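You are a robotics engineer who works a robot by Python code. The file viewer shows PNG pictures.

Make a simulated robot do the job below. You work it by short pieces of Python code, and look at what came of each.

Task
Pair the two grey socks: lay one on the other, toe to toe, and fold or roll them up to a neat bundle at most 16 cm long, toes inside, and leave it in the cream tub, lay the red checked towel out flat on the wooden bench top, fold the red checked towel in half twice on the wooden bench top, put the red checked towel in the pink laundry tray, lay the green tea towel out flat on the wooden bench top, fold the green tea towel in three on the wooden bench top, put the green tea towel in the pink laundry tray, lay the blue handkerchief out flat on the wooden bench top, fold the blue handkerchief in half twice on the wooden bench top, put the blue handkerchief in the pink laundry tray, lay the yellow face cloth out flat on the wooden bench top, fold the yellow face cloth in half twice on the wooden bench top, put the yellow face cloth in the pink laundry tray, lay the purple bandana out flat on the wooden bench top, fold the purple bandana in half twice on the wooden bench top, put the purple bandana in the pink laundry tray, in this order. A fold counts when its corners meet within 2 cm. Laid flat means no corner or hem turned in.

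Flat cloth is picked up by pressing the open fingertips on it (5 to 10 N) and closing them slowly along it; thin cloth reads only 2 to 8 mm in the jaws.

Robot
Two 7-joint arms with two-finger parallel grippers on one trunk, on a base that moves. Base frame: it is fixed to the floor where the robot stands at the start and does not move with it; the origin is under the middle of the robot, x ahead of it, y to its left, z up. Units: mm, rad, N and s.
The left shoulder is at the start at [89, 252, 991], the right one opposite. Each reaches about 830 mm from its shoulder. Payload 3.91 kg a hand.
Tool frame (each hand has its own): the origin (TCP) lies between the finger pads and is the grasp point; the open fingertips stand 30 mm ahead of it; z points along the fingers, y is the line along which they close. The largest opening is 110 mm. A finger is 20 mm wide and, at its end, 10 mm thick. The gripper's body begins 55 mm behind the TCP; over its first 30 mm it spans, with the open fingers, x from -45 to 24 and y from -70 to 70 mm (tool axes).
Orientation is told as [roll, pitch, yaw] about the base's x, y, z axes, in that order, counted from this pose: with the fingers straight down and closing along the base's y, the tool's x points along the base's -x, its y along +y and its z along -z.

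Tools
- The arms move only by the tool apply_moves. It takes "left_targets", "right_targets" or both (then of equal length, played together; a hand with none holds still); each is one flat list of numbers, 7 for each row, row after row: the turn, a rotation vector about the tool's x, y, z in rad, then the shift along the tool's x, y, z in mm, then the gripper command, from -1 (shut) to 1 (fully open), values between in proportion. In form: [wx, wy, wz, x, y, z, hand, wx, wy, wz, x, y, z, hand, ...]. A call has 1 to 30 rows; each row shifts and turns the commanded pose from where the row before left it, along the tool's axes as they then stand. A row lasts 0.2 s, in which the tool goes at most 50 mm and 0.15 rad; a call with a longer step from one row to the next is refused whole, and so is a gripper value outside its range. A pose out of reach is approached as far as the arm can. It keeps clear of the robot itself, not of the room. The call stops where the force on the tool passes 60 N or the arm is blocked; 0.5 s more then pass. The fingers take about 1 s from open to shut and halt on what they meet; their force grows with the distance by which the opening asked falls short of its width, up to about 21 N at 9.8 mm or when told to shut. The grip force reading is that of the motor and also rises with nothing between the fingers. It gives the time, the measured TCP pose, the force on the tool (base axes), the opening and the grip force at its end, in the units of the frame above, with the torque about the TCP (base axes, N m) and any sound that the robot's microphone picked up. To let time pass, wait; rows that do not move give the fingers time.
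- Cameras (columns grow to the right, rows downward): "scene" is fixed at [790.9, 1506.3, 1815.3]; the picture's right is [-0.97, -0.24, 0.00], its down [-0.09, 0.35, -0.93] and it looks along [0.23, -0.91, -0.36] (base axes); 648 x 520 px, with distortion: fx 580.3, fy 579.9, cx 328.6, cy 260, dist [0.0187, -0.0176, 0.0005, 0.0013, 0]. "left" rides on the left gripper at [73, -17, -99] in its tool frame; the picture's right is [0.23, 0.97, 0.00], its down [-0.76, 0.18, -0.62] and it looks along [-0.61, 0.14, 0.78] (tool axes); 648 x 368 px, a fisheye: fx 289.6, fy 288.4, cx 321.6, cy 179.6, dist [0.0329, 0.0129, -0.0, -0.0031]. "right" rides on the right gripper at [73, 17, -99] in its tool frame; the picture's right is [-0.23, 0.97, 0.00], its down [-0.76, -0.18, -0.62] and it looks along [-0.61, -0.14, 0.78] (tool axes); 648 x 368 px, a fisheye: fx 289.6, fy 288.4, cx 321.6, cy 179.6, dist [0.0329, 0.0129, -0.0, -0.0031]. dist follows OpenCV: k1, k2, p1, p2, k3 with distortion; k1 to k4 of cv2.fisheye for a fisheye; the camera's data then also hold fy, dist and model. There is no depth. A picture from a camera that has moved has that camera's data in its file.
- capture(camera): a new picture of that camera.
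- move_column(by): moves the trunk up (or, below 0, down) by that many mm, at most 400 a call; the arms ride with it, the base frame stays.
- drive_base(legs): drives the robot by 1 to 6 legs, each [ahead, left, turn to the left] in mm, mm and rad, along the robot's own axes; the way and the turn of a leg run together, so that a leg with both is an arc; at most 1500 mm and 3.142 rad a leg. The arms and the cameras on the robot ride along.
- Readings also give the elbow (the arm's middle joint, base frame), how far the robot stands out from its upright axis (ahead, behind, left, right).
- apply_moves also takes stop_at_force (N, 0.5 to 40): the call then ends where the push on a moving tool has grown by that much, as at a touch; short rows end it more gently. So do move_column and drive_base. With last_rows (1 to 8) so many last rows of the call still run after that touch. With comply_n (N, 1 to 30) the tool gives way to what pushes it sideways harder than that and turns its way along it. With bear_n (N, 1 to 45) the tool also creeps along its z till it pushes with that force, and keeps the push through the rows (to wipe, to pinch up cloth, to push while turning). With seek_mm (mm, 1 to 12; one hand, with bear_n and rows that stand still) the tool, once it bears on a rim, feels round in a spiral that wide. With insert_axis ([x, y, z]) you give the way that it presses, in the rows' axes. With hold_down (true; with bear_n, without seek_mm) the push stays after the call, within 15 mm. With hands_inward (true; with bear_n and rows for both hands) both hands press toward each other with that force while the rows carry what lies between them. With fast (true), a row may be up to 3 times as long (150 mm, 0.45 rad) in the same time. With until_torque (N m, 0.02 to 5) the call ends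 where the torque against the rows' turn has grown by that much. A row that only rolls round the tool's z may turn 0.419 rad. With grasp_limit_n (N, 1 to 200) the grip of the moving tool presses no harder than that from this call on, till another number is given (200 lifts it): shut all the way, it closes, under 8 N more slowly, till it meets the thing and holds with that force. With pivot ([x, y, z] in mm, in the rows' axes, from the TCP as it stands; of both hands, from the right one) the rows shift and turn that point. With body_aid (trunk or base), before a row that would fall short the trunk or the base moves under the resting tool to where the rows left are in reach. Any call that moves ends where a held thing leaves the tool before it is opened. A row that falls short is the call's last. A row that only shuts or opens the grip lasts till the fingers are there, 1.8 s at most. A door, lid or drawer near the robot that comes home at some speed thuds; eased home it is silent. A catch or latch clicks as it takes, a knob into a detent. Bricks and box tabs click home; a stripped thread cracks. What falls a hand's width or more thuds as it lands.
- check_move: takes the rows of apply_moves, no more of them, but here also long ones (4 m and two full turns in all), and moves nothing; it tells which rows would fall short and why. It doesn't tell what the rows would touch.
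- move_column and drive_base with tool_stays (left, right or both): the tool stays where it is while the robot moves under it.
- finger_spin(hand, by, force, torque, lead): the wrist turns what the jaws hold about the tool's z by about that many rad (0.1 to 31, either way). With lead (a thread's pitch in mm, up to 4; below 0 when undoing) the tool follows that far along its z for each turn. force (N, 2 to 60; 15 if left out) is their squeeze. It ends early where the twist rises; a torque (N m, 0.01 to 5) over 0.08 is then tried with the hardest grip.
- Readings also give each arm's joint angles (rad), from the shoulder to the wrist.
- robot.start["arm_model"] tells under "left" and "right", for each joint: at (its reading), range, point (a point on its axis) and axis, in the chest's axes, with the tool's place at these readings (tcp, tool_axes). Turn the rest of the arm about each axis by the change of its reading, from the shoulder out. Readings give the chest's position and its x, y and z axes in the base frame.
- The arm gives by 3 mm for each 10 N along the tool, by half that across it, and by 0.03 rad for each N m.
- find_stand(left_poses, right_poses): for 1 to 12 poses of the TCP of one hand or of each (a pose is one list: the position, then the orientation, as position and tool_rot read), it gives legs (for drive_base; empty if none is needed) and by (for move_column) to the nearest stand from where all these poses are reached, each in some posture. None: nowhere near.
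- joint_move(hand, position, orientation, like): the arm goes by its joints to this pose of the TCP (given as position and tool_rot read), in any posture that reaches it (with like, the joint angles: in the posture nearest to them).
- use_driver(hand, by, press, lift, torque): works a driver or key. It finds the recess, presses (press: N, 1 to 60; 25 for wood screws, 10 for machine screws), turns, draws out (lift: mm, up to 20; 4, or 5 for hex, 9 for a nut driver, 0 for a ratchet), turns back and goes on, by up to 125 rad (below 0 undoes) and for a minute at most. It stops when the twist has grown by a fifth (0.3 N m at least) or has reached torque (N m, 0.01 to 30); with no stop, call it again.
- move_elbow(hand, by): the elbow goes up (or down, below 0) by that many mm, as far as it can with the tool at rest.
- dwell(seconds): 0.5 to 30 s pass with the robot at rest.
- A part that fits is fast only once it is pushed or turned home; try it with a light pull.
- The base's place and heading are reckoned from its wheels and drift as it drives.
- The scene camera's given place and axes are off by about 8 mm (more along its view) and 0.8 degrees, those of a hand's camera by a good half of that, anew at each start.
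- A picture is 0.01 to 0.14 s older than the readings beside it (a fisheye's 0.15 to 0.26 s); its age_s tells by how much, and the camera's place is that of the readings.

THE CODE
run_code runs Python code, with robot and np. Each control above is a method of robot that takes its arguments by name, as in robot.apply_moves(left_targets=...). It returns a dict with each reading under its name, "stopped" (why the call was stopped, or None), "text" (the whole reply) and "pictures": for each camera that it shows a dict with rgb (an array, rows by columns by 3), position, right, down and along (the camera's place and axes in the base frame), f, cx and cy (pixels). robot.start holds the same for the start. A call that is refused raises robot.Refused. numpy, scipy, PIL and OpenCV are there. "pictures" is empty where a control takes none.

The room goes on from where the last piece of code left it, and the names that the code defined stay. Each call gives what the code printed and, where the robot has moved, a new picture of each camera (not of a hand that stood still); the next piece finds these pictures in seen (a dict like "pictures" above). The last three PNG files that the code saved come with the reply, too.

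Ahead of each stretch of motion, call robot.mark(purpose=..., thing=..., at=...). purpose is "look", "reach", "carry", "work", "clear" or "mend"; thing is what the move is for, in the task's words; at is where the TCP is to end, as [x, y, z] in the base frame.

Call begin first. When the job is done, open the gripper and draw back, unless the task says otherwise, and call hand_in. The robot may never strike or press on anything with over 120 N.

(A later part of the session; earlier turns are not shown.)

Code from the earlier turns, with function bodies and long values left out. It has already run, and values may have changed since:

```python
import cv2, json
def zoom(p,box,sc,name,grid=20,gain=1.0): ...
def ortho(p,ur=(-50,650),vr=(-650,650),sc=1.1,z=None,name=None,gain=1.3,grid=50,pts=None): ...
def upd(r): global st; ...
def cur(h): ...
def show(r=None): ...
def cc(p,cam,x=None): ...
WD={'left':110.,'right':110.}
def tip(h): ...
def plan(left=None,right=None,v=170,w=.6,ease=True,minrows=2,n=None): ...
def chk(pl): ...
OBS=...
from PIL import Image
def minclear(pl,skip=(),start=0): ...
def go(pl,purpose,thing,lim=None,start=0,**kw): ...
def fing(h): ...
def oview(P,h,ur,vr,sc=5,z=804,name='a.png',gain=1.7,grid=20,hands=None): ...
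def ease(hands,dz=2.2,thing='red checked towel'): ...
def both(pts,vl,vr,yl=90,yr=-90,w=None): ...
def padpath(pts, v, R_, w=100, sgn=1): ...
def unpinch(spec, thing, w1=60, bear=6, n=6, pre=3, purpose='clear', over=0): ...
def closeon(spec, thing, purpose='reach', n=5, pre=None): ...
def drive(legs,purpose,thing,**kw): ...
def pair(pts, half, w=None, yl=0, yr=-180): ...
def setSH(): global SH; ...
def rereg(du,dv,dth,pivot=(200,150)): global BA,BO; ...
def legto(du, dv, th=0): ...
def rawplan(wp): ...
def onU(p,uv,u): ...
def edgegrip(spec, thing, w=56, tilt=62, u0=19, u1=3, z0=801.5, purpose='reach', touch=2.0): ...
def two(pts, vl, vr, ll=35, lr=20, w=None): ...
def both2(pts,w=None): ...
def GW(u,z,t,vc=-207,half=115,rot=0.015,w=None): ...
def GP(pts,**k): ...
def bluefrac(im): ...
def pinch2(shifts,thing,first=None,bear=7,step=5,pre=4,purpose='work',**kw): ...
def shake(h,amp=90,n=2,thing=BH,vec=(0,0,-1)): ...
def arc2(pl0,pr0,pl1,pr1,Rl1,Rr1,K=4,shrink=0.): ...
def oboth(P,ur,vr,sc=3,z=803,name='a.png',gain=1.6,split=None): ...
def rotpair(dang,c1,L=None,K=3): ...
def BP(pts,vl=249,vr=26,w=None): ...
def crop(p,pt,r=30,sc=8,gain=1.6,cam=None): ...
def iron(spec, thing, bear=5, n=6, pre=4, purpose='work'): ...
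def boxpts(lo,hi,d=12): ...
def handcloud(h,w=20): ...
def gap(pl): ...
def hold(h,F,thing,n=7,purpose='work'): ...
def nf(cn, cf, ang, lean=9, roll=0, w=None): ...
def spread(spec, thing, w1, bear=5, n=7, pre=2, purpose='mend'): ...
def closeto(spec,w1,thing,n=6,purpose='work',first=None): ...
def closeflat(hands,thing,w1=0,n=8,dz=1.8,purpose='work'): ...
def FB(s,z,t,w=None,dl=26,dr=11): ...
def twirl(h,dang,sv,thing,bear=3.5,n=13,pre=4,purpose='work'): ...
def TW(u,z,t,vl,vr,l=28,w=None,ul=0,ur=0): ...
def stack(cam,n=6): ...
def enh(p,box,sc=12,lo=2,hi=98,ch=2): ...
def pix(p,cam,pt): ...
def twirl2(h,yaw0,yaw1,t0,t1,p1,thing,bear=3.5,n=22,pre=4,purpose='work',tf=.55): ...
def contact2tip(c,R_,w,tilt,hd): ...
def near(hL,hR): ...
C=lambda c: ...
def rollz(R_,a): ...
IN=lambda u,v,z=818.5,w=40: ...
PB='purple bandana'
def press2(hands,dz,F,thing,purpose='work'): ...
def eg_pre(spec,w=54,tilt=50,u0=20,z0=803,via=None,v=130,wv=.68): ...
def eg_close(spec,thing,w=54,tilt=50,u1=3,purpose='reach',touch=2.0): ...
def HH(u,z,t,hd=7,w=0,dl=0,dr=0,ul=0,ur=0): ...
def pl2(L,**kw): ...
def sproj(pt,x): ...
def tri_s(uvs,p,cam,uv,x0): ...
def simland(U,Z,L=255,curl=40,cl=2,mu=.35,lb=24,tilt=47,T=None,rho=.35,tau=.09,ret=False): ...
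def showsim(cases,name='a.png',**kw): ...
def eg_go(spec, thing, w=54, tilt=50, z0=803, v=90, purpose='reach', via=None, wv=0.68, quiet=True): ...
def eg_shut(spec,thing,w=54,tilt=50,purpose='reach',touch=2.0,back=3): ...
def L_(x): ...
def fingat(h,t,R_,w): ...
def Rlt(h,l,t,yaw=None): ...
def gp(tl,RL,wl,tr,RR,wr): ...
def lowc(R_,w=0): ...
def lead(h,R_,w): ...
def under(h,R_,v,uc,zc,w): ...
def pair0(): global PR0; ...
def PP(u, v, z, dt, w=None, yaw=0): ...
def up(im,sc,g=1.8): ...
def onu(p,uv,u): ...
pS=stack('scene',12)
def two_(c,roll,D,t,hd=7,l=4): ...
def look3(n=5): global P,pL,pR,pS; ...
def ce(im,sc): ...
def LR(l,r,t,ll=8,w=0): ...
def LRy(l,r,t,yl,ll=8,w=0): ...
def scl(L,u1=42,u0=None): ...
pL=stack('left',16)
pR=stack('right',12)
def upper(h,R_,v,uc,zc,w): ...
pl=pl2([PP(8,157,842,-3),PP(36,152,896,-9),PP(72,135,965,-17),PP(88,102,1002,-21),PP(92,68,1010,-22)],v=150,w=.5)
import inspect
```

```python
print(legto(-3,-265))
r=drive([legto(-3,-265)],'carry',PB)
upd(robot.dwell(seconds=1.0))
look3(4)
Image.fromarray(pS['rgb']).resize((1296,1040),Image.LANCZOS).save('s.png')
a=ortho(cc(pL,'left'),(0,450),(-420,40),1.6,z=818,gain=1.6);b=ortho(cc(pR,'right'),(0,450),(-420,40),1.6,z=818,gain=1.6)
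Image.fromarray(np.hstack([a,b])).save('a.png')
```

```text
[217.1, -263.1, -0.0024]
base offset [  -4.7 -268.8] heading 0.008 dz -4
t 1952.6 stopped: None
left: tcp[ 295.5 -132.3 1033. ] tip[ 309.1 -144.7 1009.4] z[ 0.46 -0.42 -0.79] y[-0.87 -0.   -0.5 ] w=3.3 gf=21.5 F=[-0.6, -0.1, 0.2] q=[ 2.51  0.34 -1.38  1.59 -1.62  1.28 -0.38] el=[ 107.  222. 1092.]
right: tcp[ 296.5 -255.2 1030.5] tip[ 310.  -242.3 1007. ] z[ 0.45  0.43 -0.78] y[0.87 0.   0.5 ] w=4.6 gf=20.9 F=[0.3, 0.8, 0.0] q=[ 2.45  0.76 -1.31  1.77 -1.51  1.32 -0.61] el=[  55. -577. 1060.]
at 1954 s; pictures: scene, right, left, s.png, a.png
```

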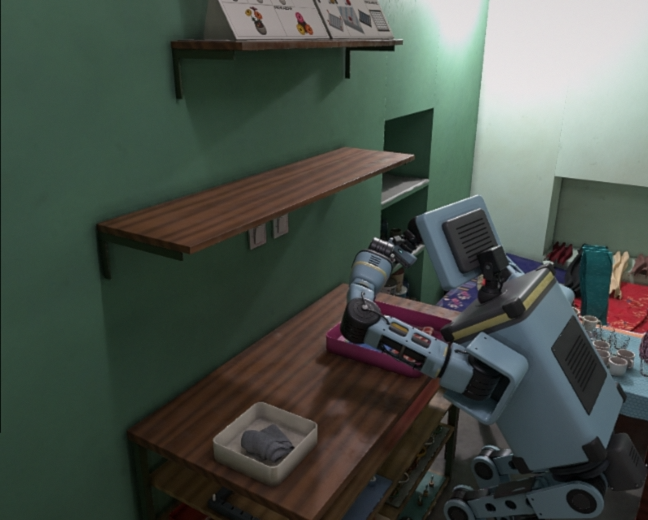

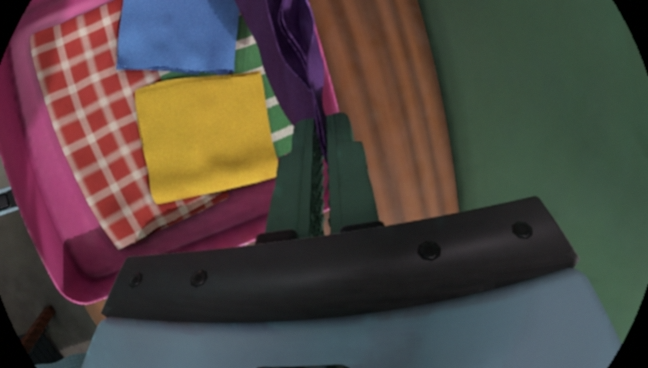

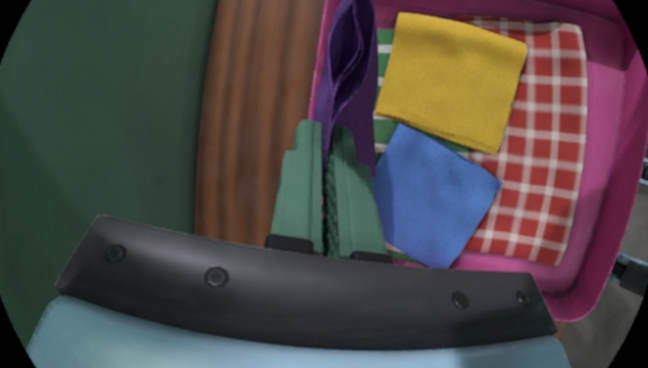

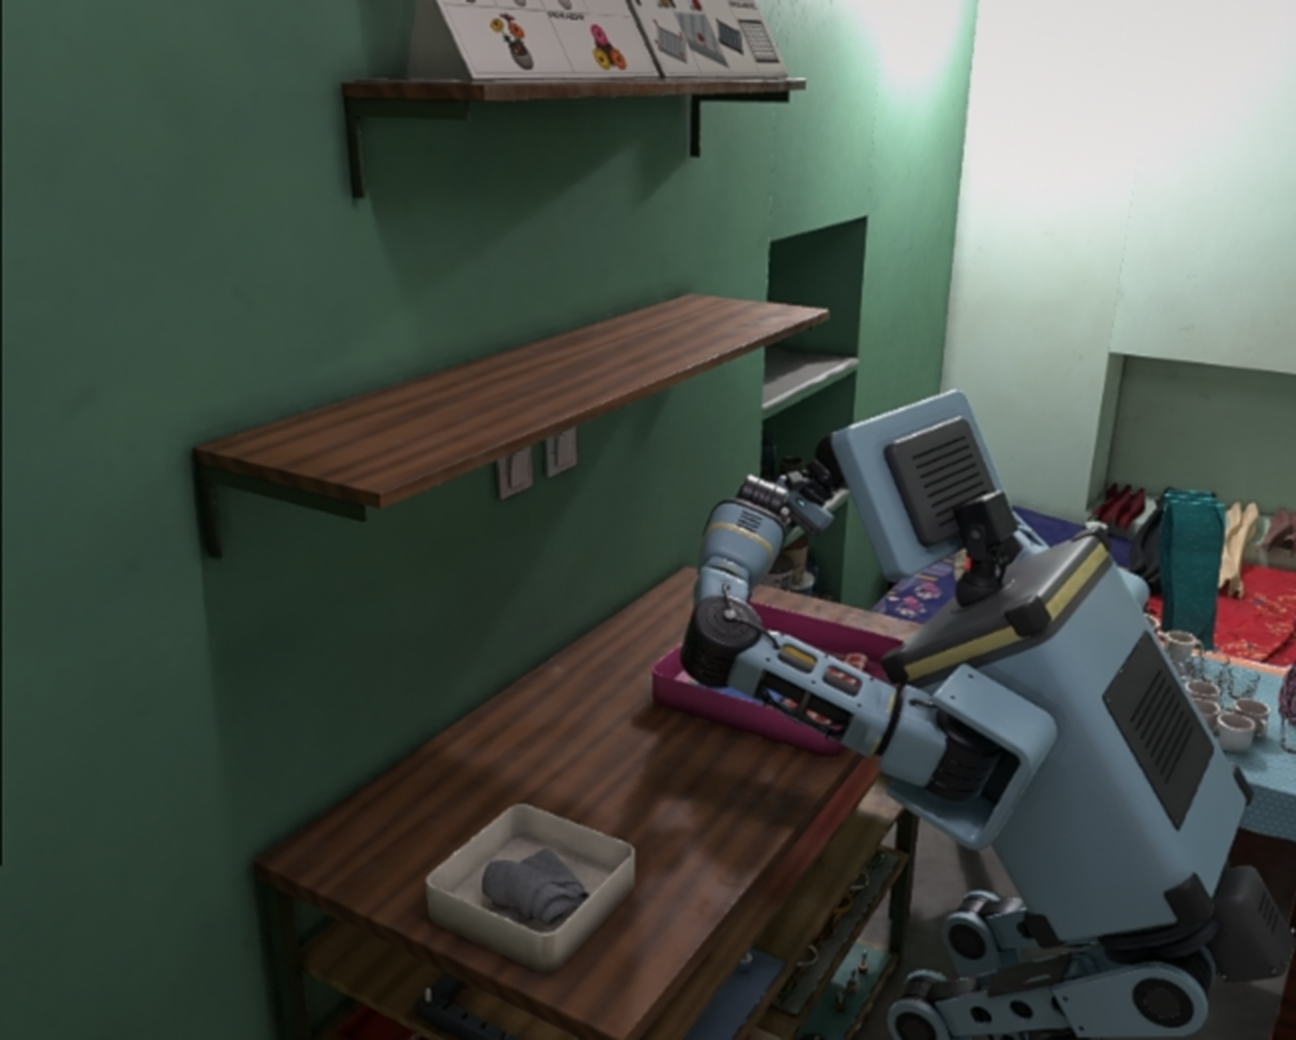

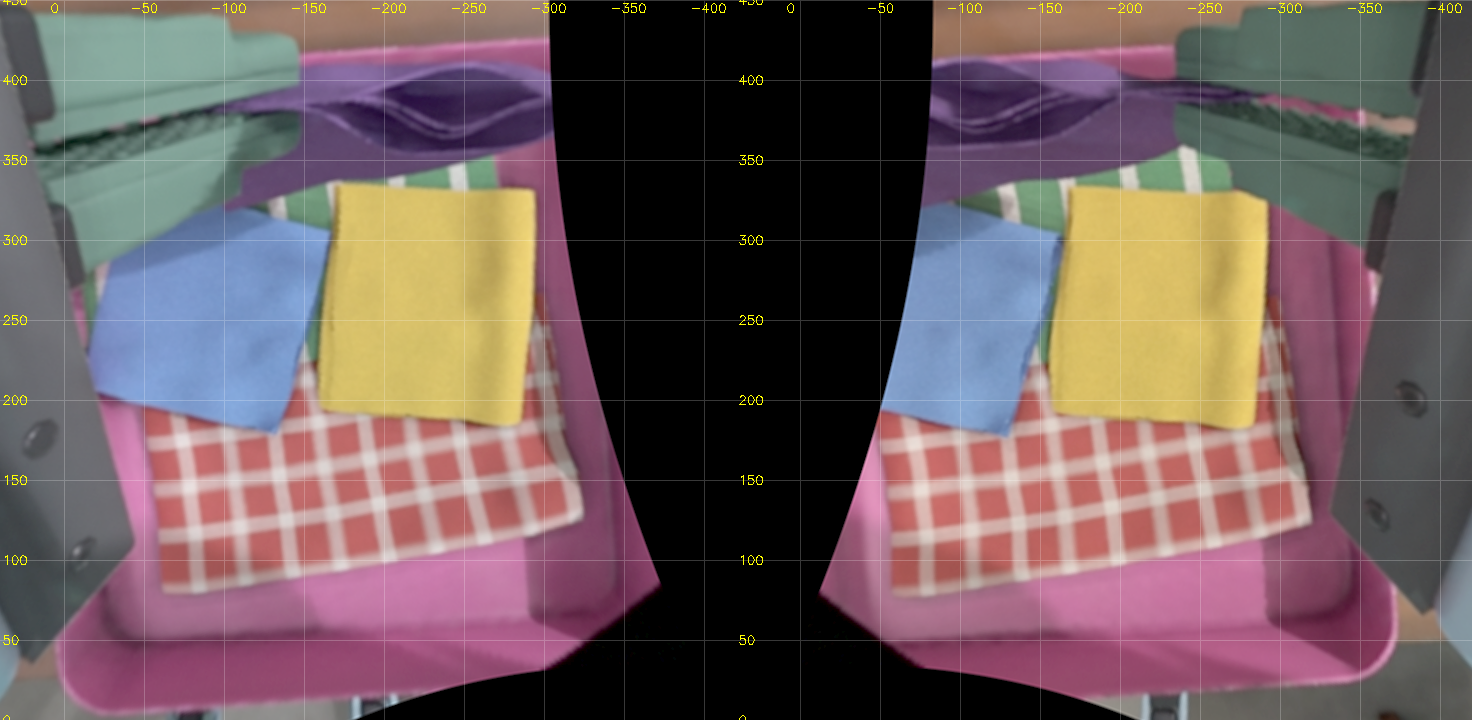

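```python
a=ortho(cc(pL,'left'),(0,450),(-420,40),1.6,z=858,gain=1.6);b=ortho(cc(pR,'right'),(0,450),(-420,40),1.6,z=858,gain=1.6)
Image.fromarray(np.hstack([a,b])).save('a.png')
# stereo height of the stack by correlation
def NCC(a,b):
    a=a.astype(float);b=b.astype(float);a=a-a.mean((0,1));b=b-b.mean((0,1));return (a*b).sum()/np.sqrt((a*a).sum()*(b*b).sum())
for nm,(u,v) in dict(yn=(190,-165),yf=(330,-172),yr=(188,-283),bl=(185,-130),red=(120,-170),yfr=(330,-270)).items():
    sc=[]
    for z in range(790,850,2):
        a=ortho(cc(pL,'left'),(u-18,u+18),(v-18,v+18),2,z=z,gain=1.6,grid=0);b=ortho(cc(pR,'right'),(u-18,u+18),(v-18,v+18),2,z=z,gain=1.6,grid=0)
        sc.append((NCC(a,b),z))
    print(nm,max(sc))
print(PR0)
```

```text
yn (np.float64(0.9240647823129811), 826)
yf (np.float64(0.9352458318619815), 826)
yr (np.float64(0.9566155915325288), 826)
bl (np.float64(0.9443471741125791), 828)
red (np.float64(0.8846901105437618), 832)
yfr (np.float64(0.8115920676635352), 816)
{'left': (array([ -2.45802096, 205.28833245, 817.47875183]), array([[-0.33185658, -0.61642354,  0.71406809],
       [-0.90789692,  0.00319187, -0.41918134],
       [ 0.25611403, -0.7874083 , -0.56070827]])), 'right': (array([  0.5900767 , 108.92390384, 817.98227207]), array([[-0.33414817,  0.61410202,  0.7149991 ],
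       [ 0.90650805,  0.00170336,  0.42218509],
       [ 0.25804681,  0.78922482, -0.5572576 ]]))}
at 1954 s; pictures: a.png
```

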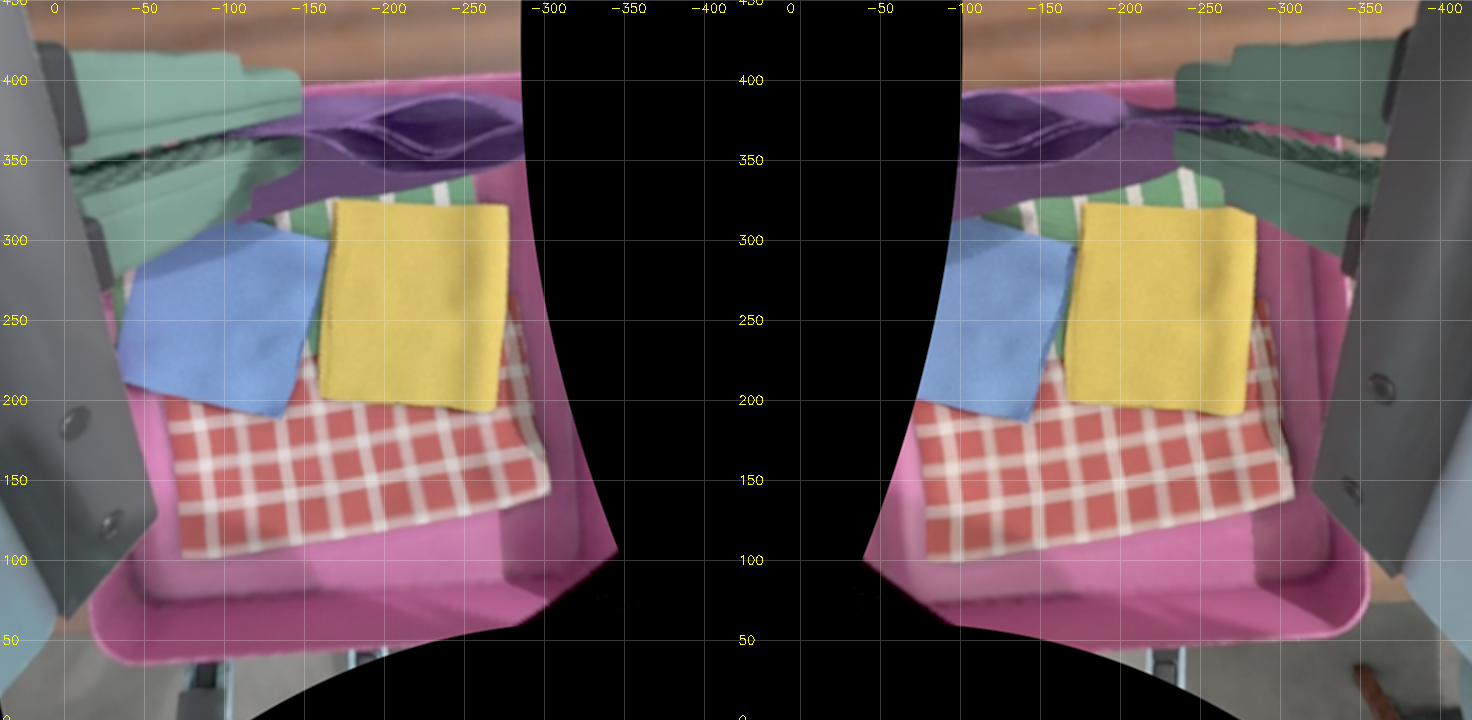

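```python
OBS['trayL']=((34,-28,0),(390,-5,859)); OBS['trayR']=((30,-362,0),(390,-338,859))
OBS['trayN']=((34,-362,0),(58,-15,859)); OBS['trayF']=((385,-345,0),(405,-5,859))
VC=-184
pl=pl2([PP(316,-188,978,-23),PP(318,VC,950,-23),PP(307,VC,938,-23),PP(279,VC,929,-23),PP(247,VC,910,-23),PP(219,VC,875,-23),PP(202,VC,846,-23),PP(196,VC,836,-23)],v=120,w=.5)
print(minclear(pl),chk(pl),pl['N'])
r=go(pl,'carry',PB)
look3(4)
a=ortho(cc(pL,'left'),(100,400),(-340,-20),2.2,z=822,gain=1.6,grid=20);b=ortho(cc(pR,'right'),(100,400),(-340,-20),2.2,z=822,gain=1.6,grid=20)
Image.fromarray(np.hstack([a,b])).save('a.png')
Image.fromarray(np.vstack([ce(pL['rgb'],2),ce(pR['rgb'],2)])).save('b.png')
```

```text
{('left', 'bench'): 53, ('left', 'trayN'): 39, ('left', 'reach'): 485, ('left', 'ftip'): 26.9, ('left', 'trayL'): 26, ('right', 'bench'): 51, ('right', 'trayN'): 41, ('right', 'trayR'): 23, ('right', 'reach'): 447, ('right', 'ftip'): 26.1} every row is in reach 12
{'l.bench': 53, 'l.trayN': 39, 'l.reach': 485, 'l.ftip': 26.9, 'l.trayL': 26, 'r.bench': 51, 'r.trayN': 41, 'r.trayR': 23, 'r.reach': 447, 'r.ftip': 26.1}
rows 12
t 1956.6 stopped: None
left: tcp[ 182.4 -121.4  859.8] tip[ 195.5 -134.1  836. ] z[ 0.44 -0.42 -0.79] y[-0.87  0.   -0.48] w=3.3 gf=21.5 F=[0.9, -0.4, 0.6] q=[ 2.28  0.48 -1.56  2.18 -2.04  1.2   0.11] el=[ 107.  266. 1007.]
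right: tcp[ 184.7 -244.4  860.1] tip[ 198.1 -231.8  836.4] z[ 0.44  0.42 -0.79] y[ 0.87 -0.    0.49] w=4.6 gf=21.0 F=[-0.5, 0.2, 0.3] q=[ 2.18  0.96 -1.45  2.36 -1.94  1.14 -0.2 ] el=[  20. -622.  982.]
at 1957 s; pictures: scene, right, left, a.png, b.png
```

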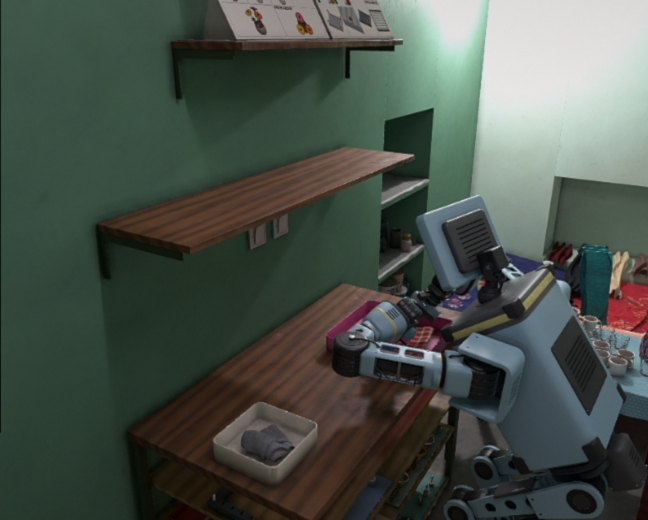

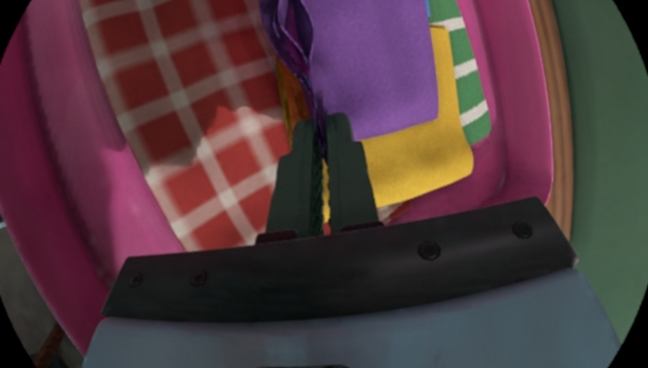

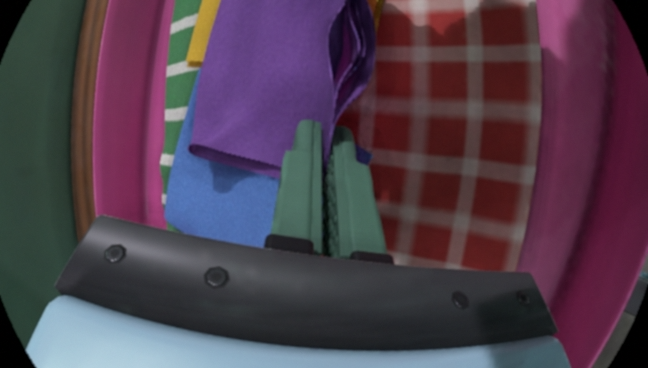

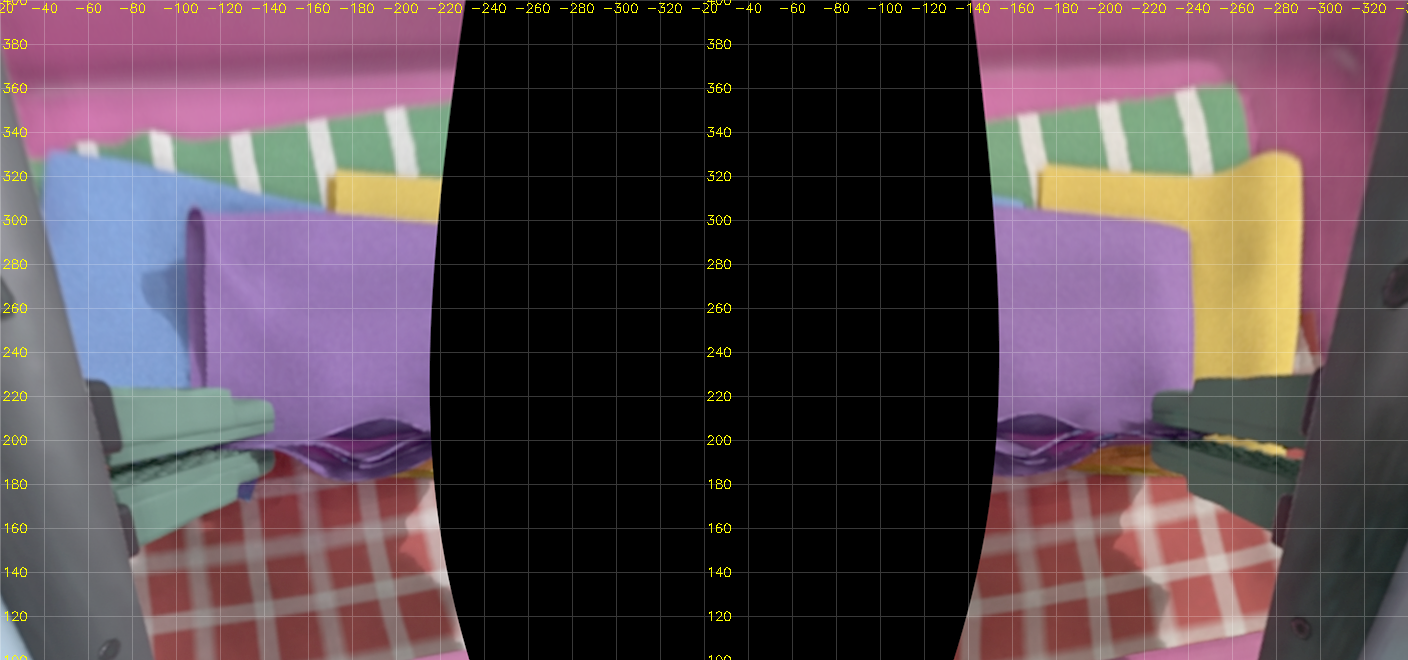

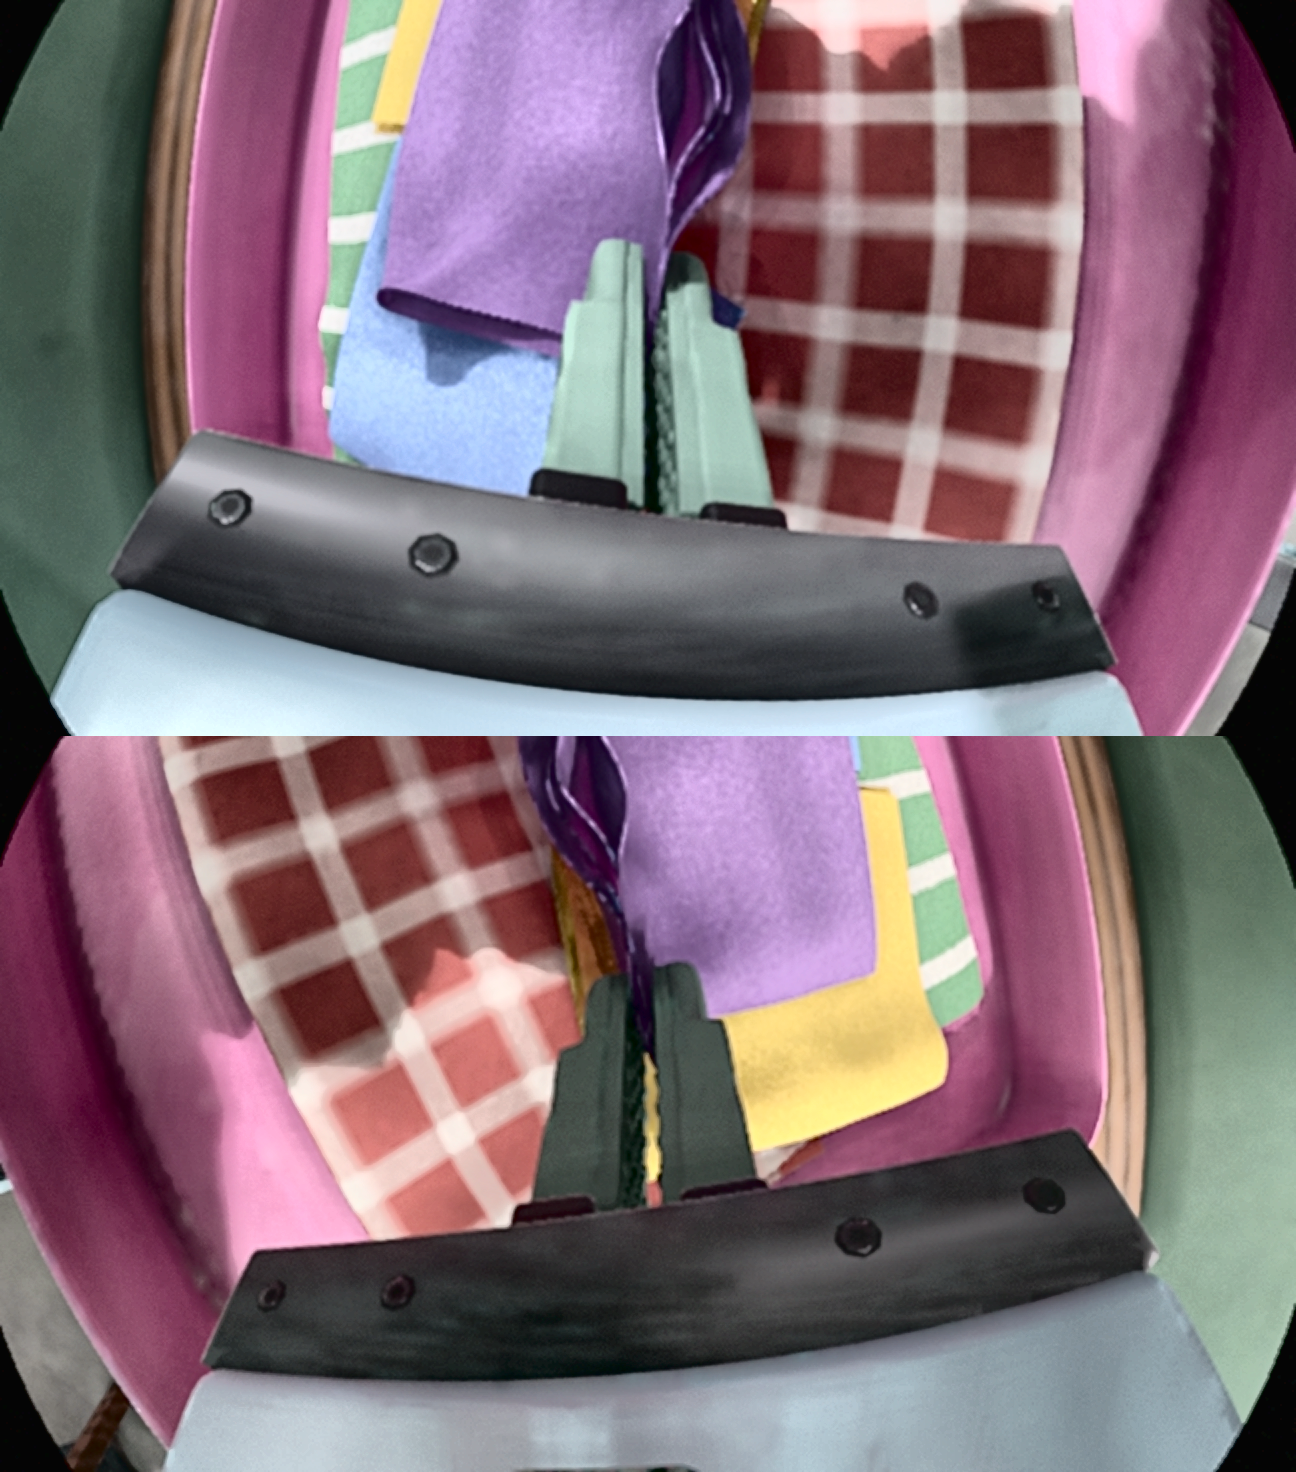

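```python
W={}
for h,s in(('left',1),('right',-1)):
    t=tip(h)+[-7,0,-1.5];R_=cur(h)[1];y_=R_[:,1]*np.sign(R_[2,1])
    W[h]=[(t,None,0),(t+y_*5+[-2,0,0],None,14),(t+y_*11+[-12,0,.5],None,26),(t+y_*12+[-32,0,3],None,28),(t+y_*12+[-36,s*2,30],None,30),(t+[-5,s*14,95],None,36)]
pl=plan(left=W['left'],right=W['right'],v=70,w=.5)
print(minclear(pl),chk(pl),pl['N']); print(np.round(np.c_[pl['path']['left'][0],pl['path']['left'][2]],1))
```

```text
{('left', 'bench'): 51, ('left', 'trayN'): 19, ('left', 'reach'): 345, ('left', 'ftip'): 24.0, ('left', 'trayL'): 23, ('right', 'bench'): 51, ('right', 'trayN'): 21, ('right', 'trayR'): 24, ('right', 'reach'): 305, ('right', 'ftip'): 24.4} every row is in reach 12
[[ 190.7 -134.1  834.9    0. ]
 [ 190.4 -134.1  836.    10.1]
 [ 183.1 -134.1  841.    26.3]
 [ 168.3 -134.1  842.7   27.7]
 [ 164.6 -133.7  851.    28.8]
 [ 163.1 -132.5  866.8   29.8]
 [ 163.5 -131.   879.9   30.9]
 [ 165.7 -129.   892.6   32.2]
 [ 169.8 -126.5  905.1   33.5]
 [ 175.6 -123.5  917.3   34.7]
 [ 181.3 -121.   926.3   35.7]
 [ 183.5 -120.1  929.5   36. ]]
at 1957 s; pictures: scene
```

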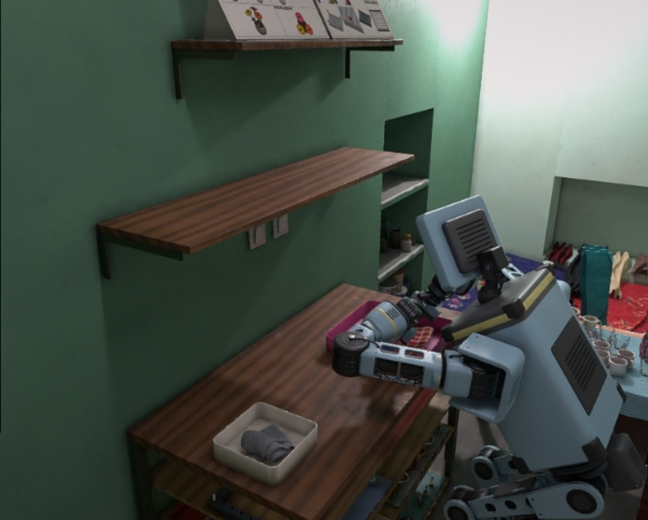

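```python
pl=plan(left=W['left'],right=W['right'],v=50,w=.5)
r=go(pl,'clear',PB)
upd(robot.dwell(seconds=1.0))
look3(6)
a=ortho(cc(pL,'left'),(100,400),(-340,-20),2.2,z=822,gain=1.6,grid=20);b=ortho(cc(pR,'right'),(100,400),(-340,-20),2.2,z=822,gain=1.6,grid=20)
Image.fromarray(np.hstack([a,b])).save('a.png')
Image.fromarray(np.vstack([ce(pL['rgb'],2),ce(pR['rgb'],2)])).save('b.png')
```

```text
{'l.bench': 51, 'l.trayN': 18, 'l.reach': 345, 'l.ftip': 24.1, 'l.trayL': 23, 'r.bench': 51, 'r.trayN': 20, 'r.trayR': 24, 'r.reach': 305, 'r.ftip': 24.5}
rows 15
t 1960.2 stopped: None
left: tcp[ 169.1 -107.9  953.9] tip[ 182.3 -120.5  930.1] z[ 0.44 -0.42 -0.79] y[-0.87  0.   -0.49] w=36.1 gf=0.0 F=[-0.1, 0.3, -1.3] q=[ 2.42  0.51 -1.4   2.18 -1.78  1.3   0.04] el=[  92.  276. 1060.]
right: tcp[ 173.4 -259.4  953.7] tip[ 186.7 -246.8  929.9] z[ 0.44  0.42 -0.79] y[ 0.87 -0.    0.49] w=35.2 gf=0.1 F=[-0.6, -0.3, -0.4] q=[ 2.34  0.99 -1.3   2.33 -1.64  1.27 -0.26] el=[  10. -629. 1026.]
at 1961 s; pictures: scene, right, left, a.png, b.png
```

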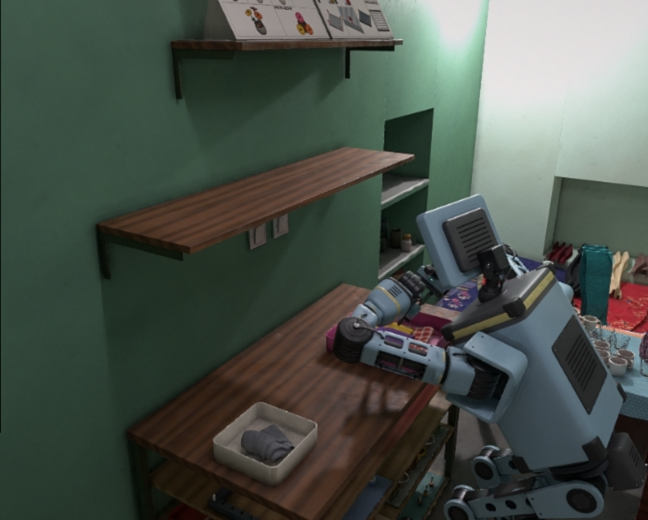

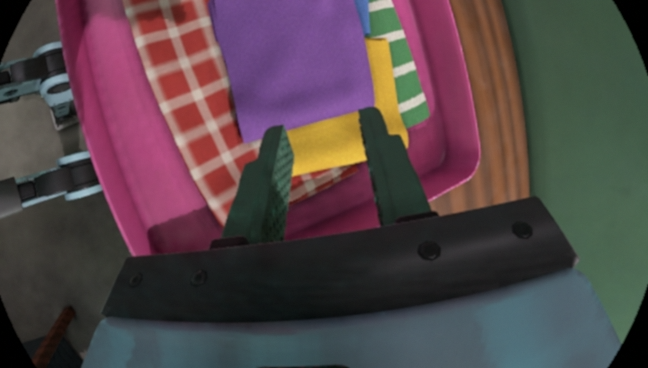

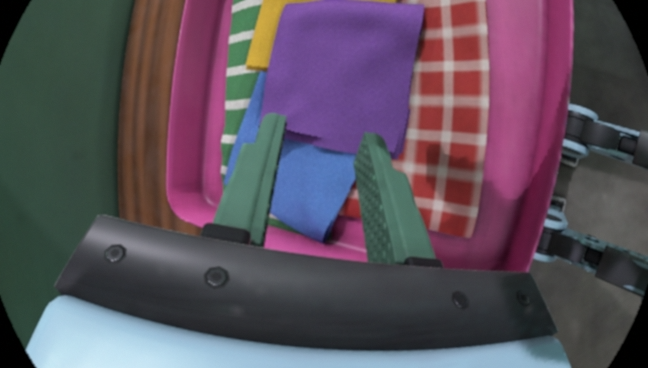

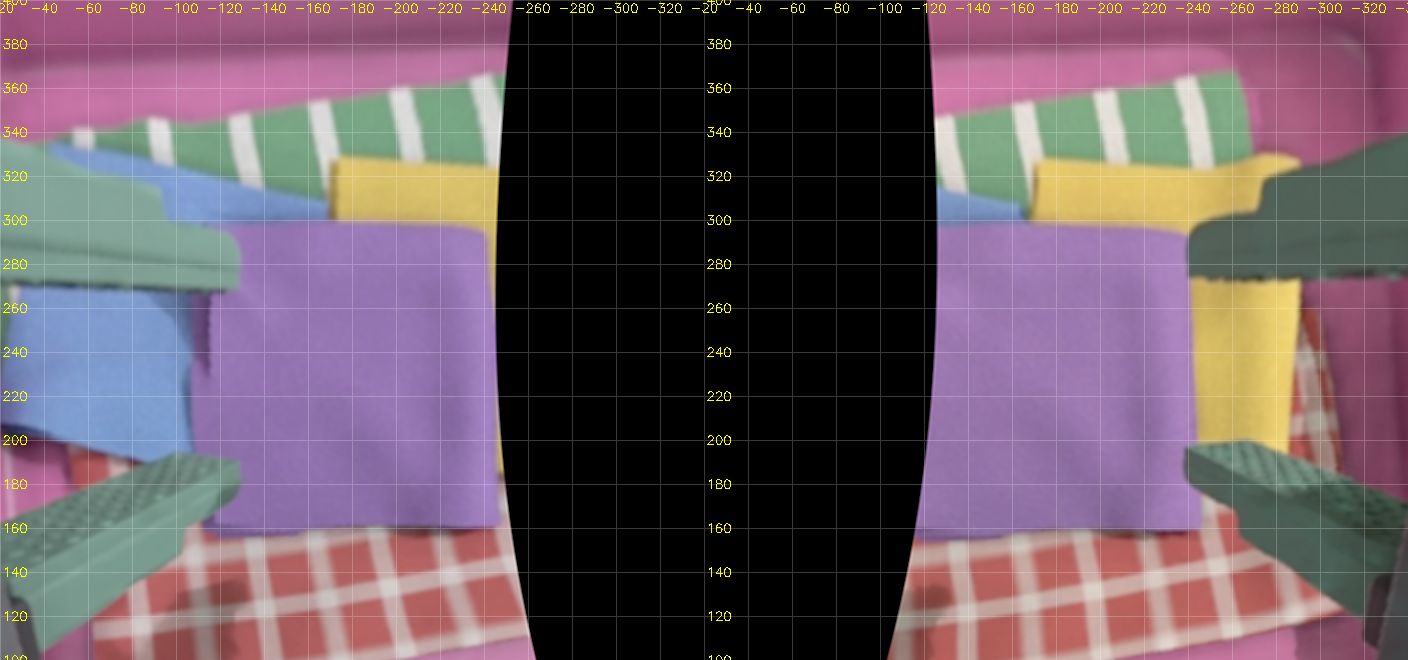

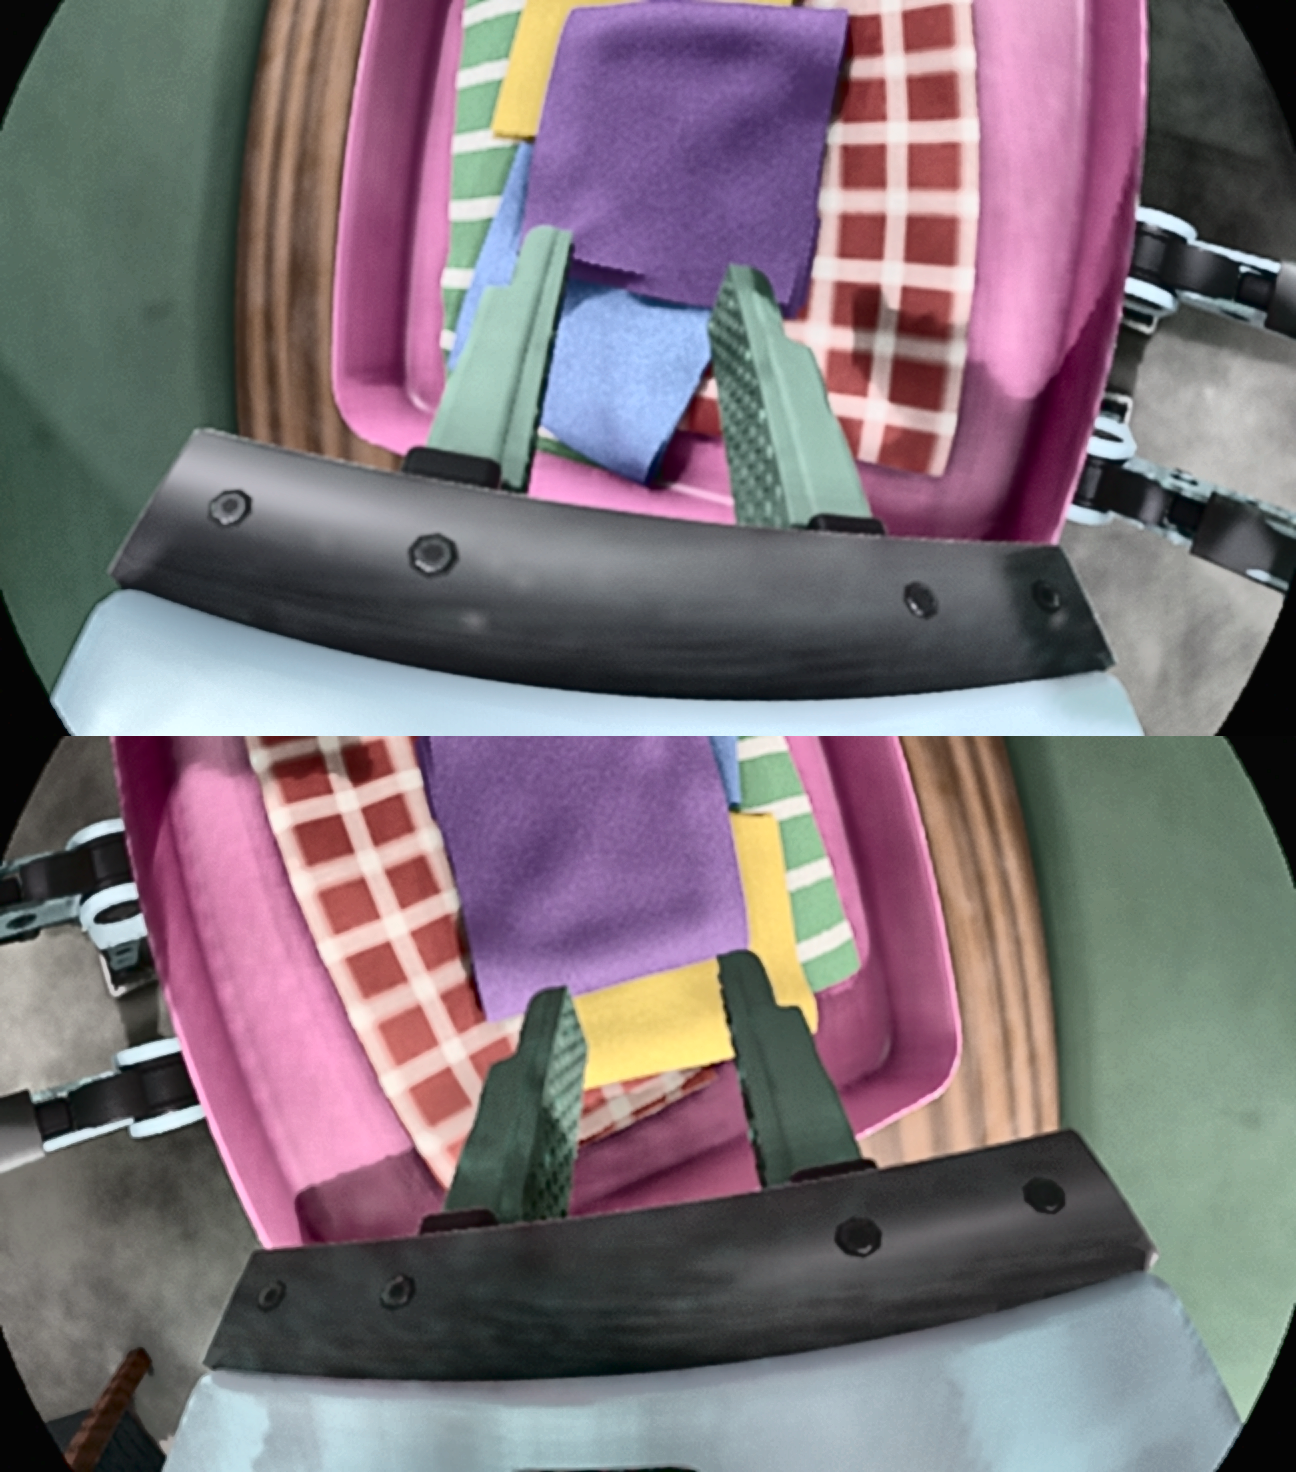

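```python
look3(10)
a=ortho(cc(pL,'left'),(140,320),(-260,-90),4.2,z=822,gain=1.8,grid=20);b=ortho(cc(pR,'right'),(140,320),(-260,-90),4.2,z=822,gain=1.8,grid=20)
Image.fromarray(np.hstack([ce(a,1),ce(b,1)])).save('a.png')
Image.fromarray(ce(pL['rgb'][100:260,240:440],6)).save('b.png')
```

```text
at 1961 s; pictures: a.png, b.png
```

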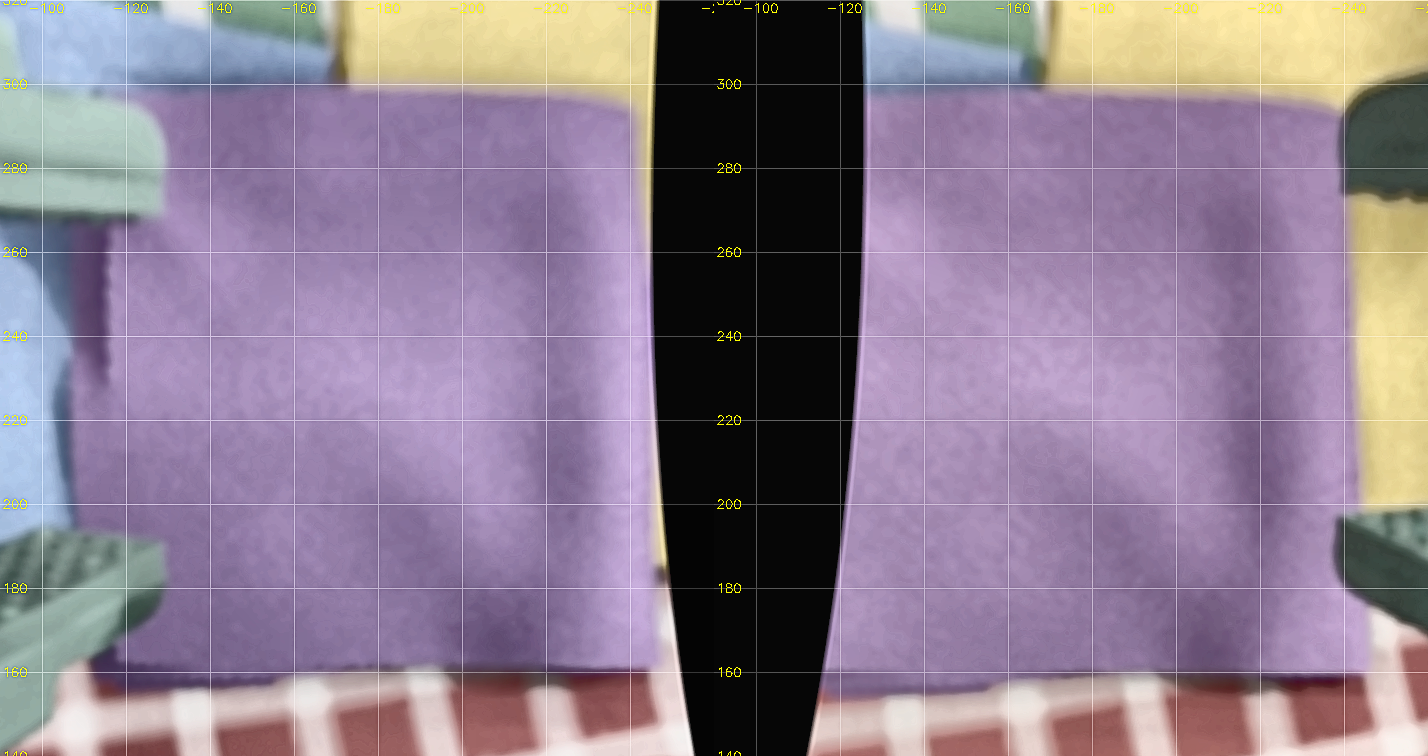

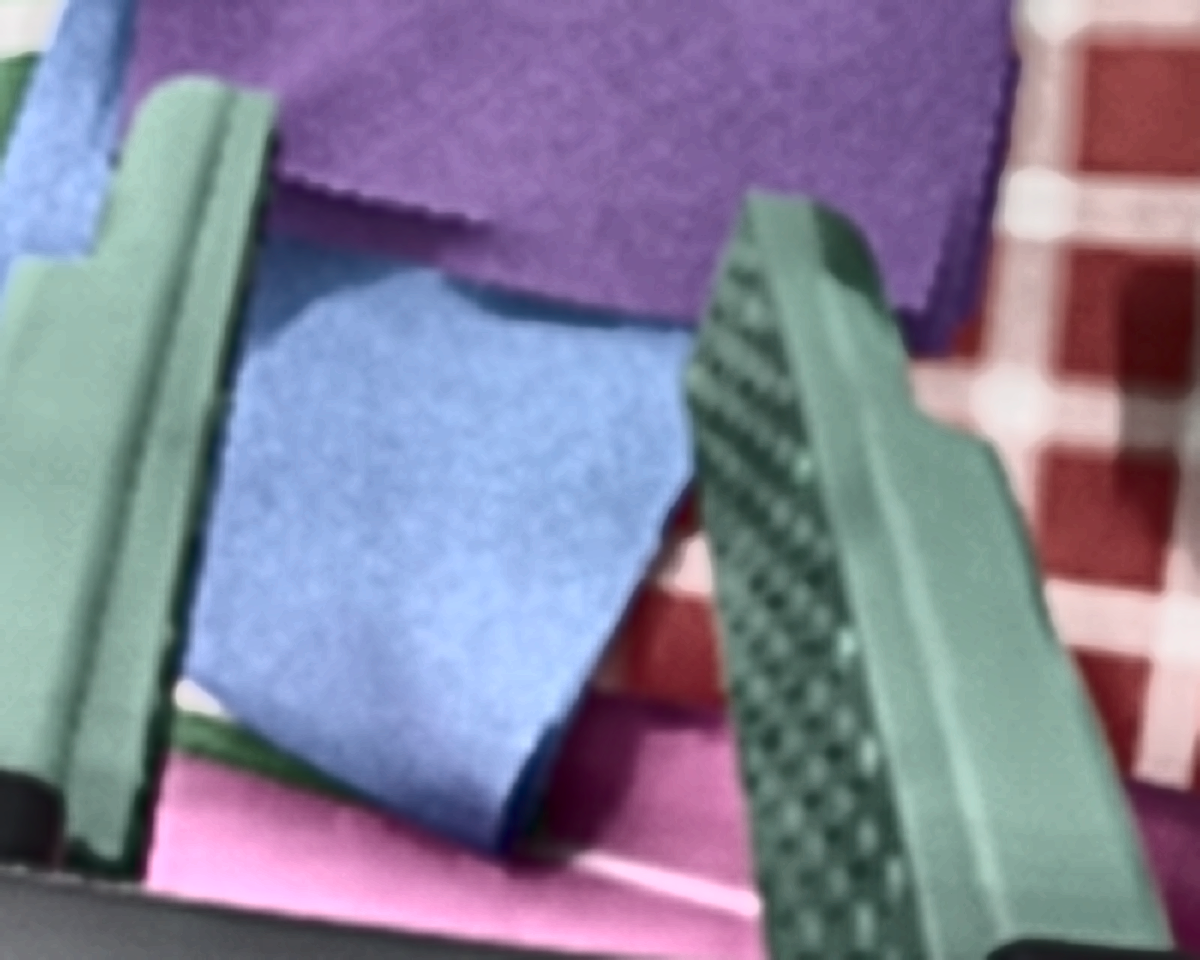

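```python
pl=plan(left=[((160,-85,1050),None,110)],right=[((165,-275,1050),None,110)],v=150,w=.5)
print(minclear(pl),chk(pl),pl['N'], gap(pl))
r=go(pl,'clear',PB)
upd(robot.dwell(seconds=1.0))
look3(8)
Image.fromarray(pS['rgb']).resize((1296,1040),Image.LANCZOS).save('s.png')
a=ortho(cc(pL,'left'),(0,450),(-420,40),1.6,z=818,gain=1.6);b=ortho(cc(pR,'right'),(0,450),(-420,40),1.6,z=818,gain=1.6)
Image.fromarray(np.hstack([a,b])).save('a.png')
s0=robot.start['pictures']['scene']['rgb']
A=cv2.resize(s0[270:510,190:490],None,fx=2.5,fy=2.5,interpolation=cv2.INTER_CUBIC);B=cv2.resize(pS['rgb'][270:510,190:490],None,fx=2.5,fy=2.5,interpolation=cv2.INTER_CUBIC)
Image.fromarray((255*(np.hstack([A,B])/255.)**.7).astype(np.uint8)).save('b.png')
```

```text
{('left', 'reach'): 372, ('right', 'reach'): 351} every row is in reach 6 [51, 62, 78, 94, 106, 110]
{'l.reach': 372, 'r.reach': 351}
rows 6
t 1963.0 stopped: None
left: tcp[ 147.8  -73.7 1074.6] tip[ 160.9  -86.4 1050.8] z[ 0.44 -0.42 -0.79] y[-0.87  0.01 -0.49] w=109.9 gf=0.1 F=[-0.4, 0.0, 1.0] q=[ 2.64  0.57 -1.22  2.06 -1.44  1.44 -0.09] el=[  62.  298. 1120.]
right: tcp[ 151.7 -287.4 1072.1] tip[ 165.  -274.8 1048.3] z[ 0.44  0.42 -0.79] y[0.87 0.   0.49] w=110.1 gf=0.1 F=[-0.1, -0.9, -0.4] q=[ 2.61  0.99 -1.18  2.16 -1.29  1.46 -0.37] el=[  -5. -626. 1080.]
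at 1964 s; pictures: scene, right, left, s.png, a.png, b.png
```

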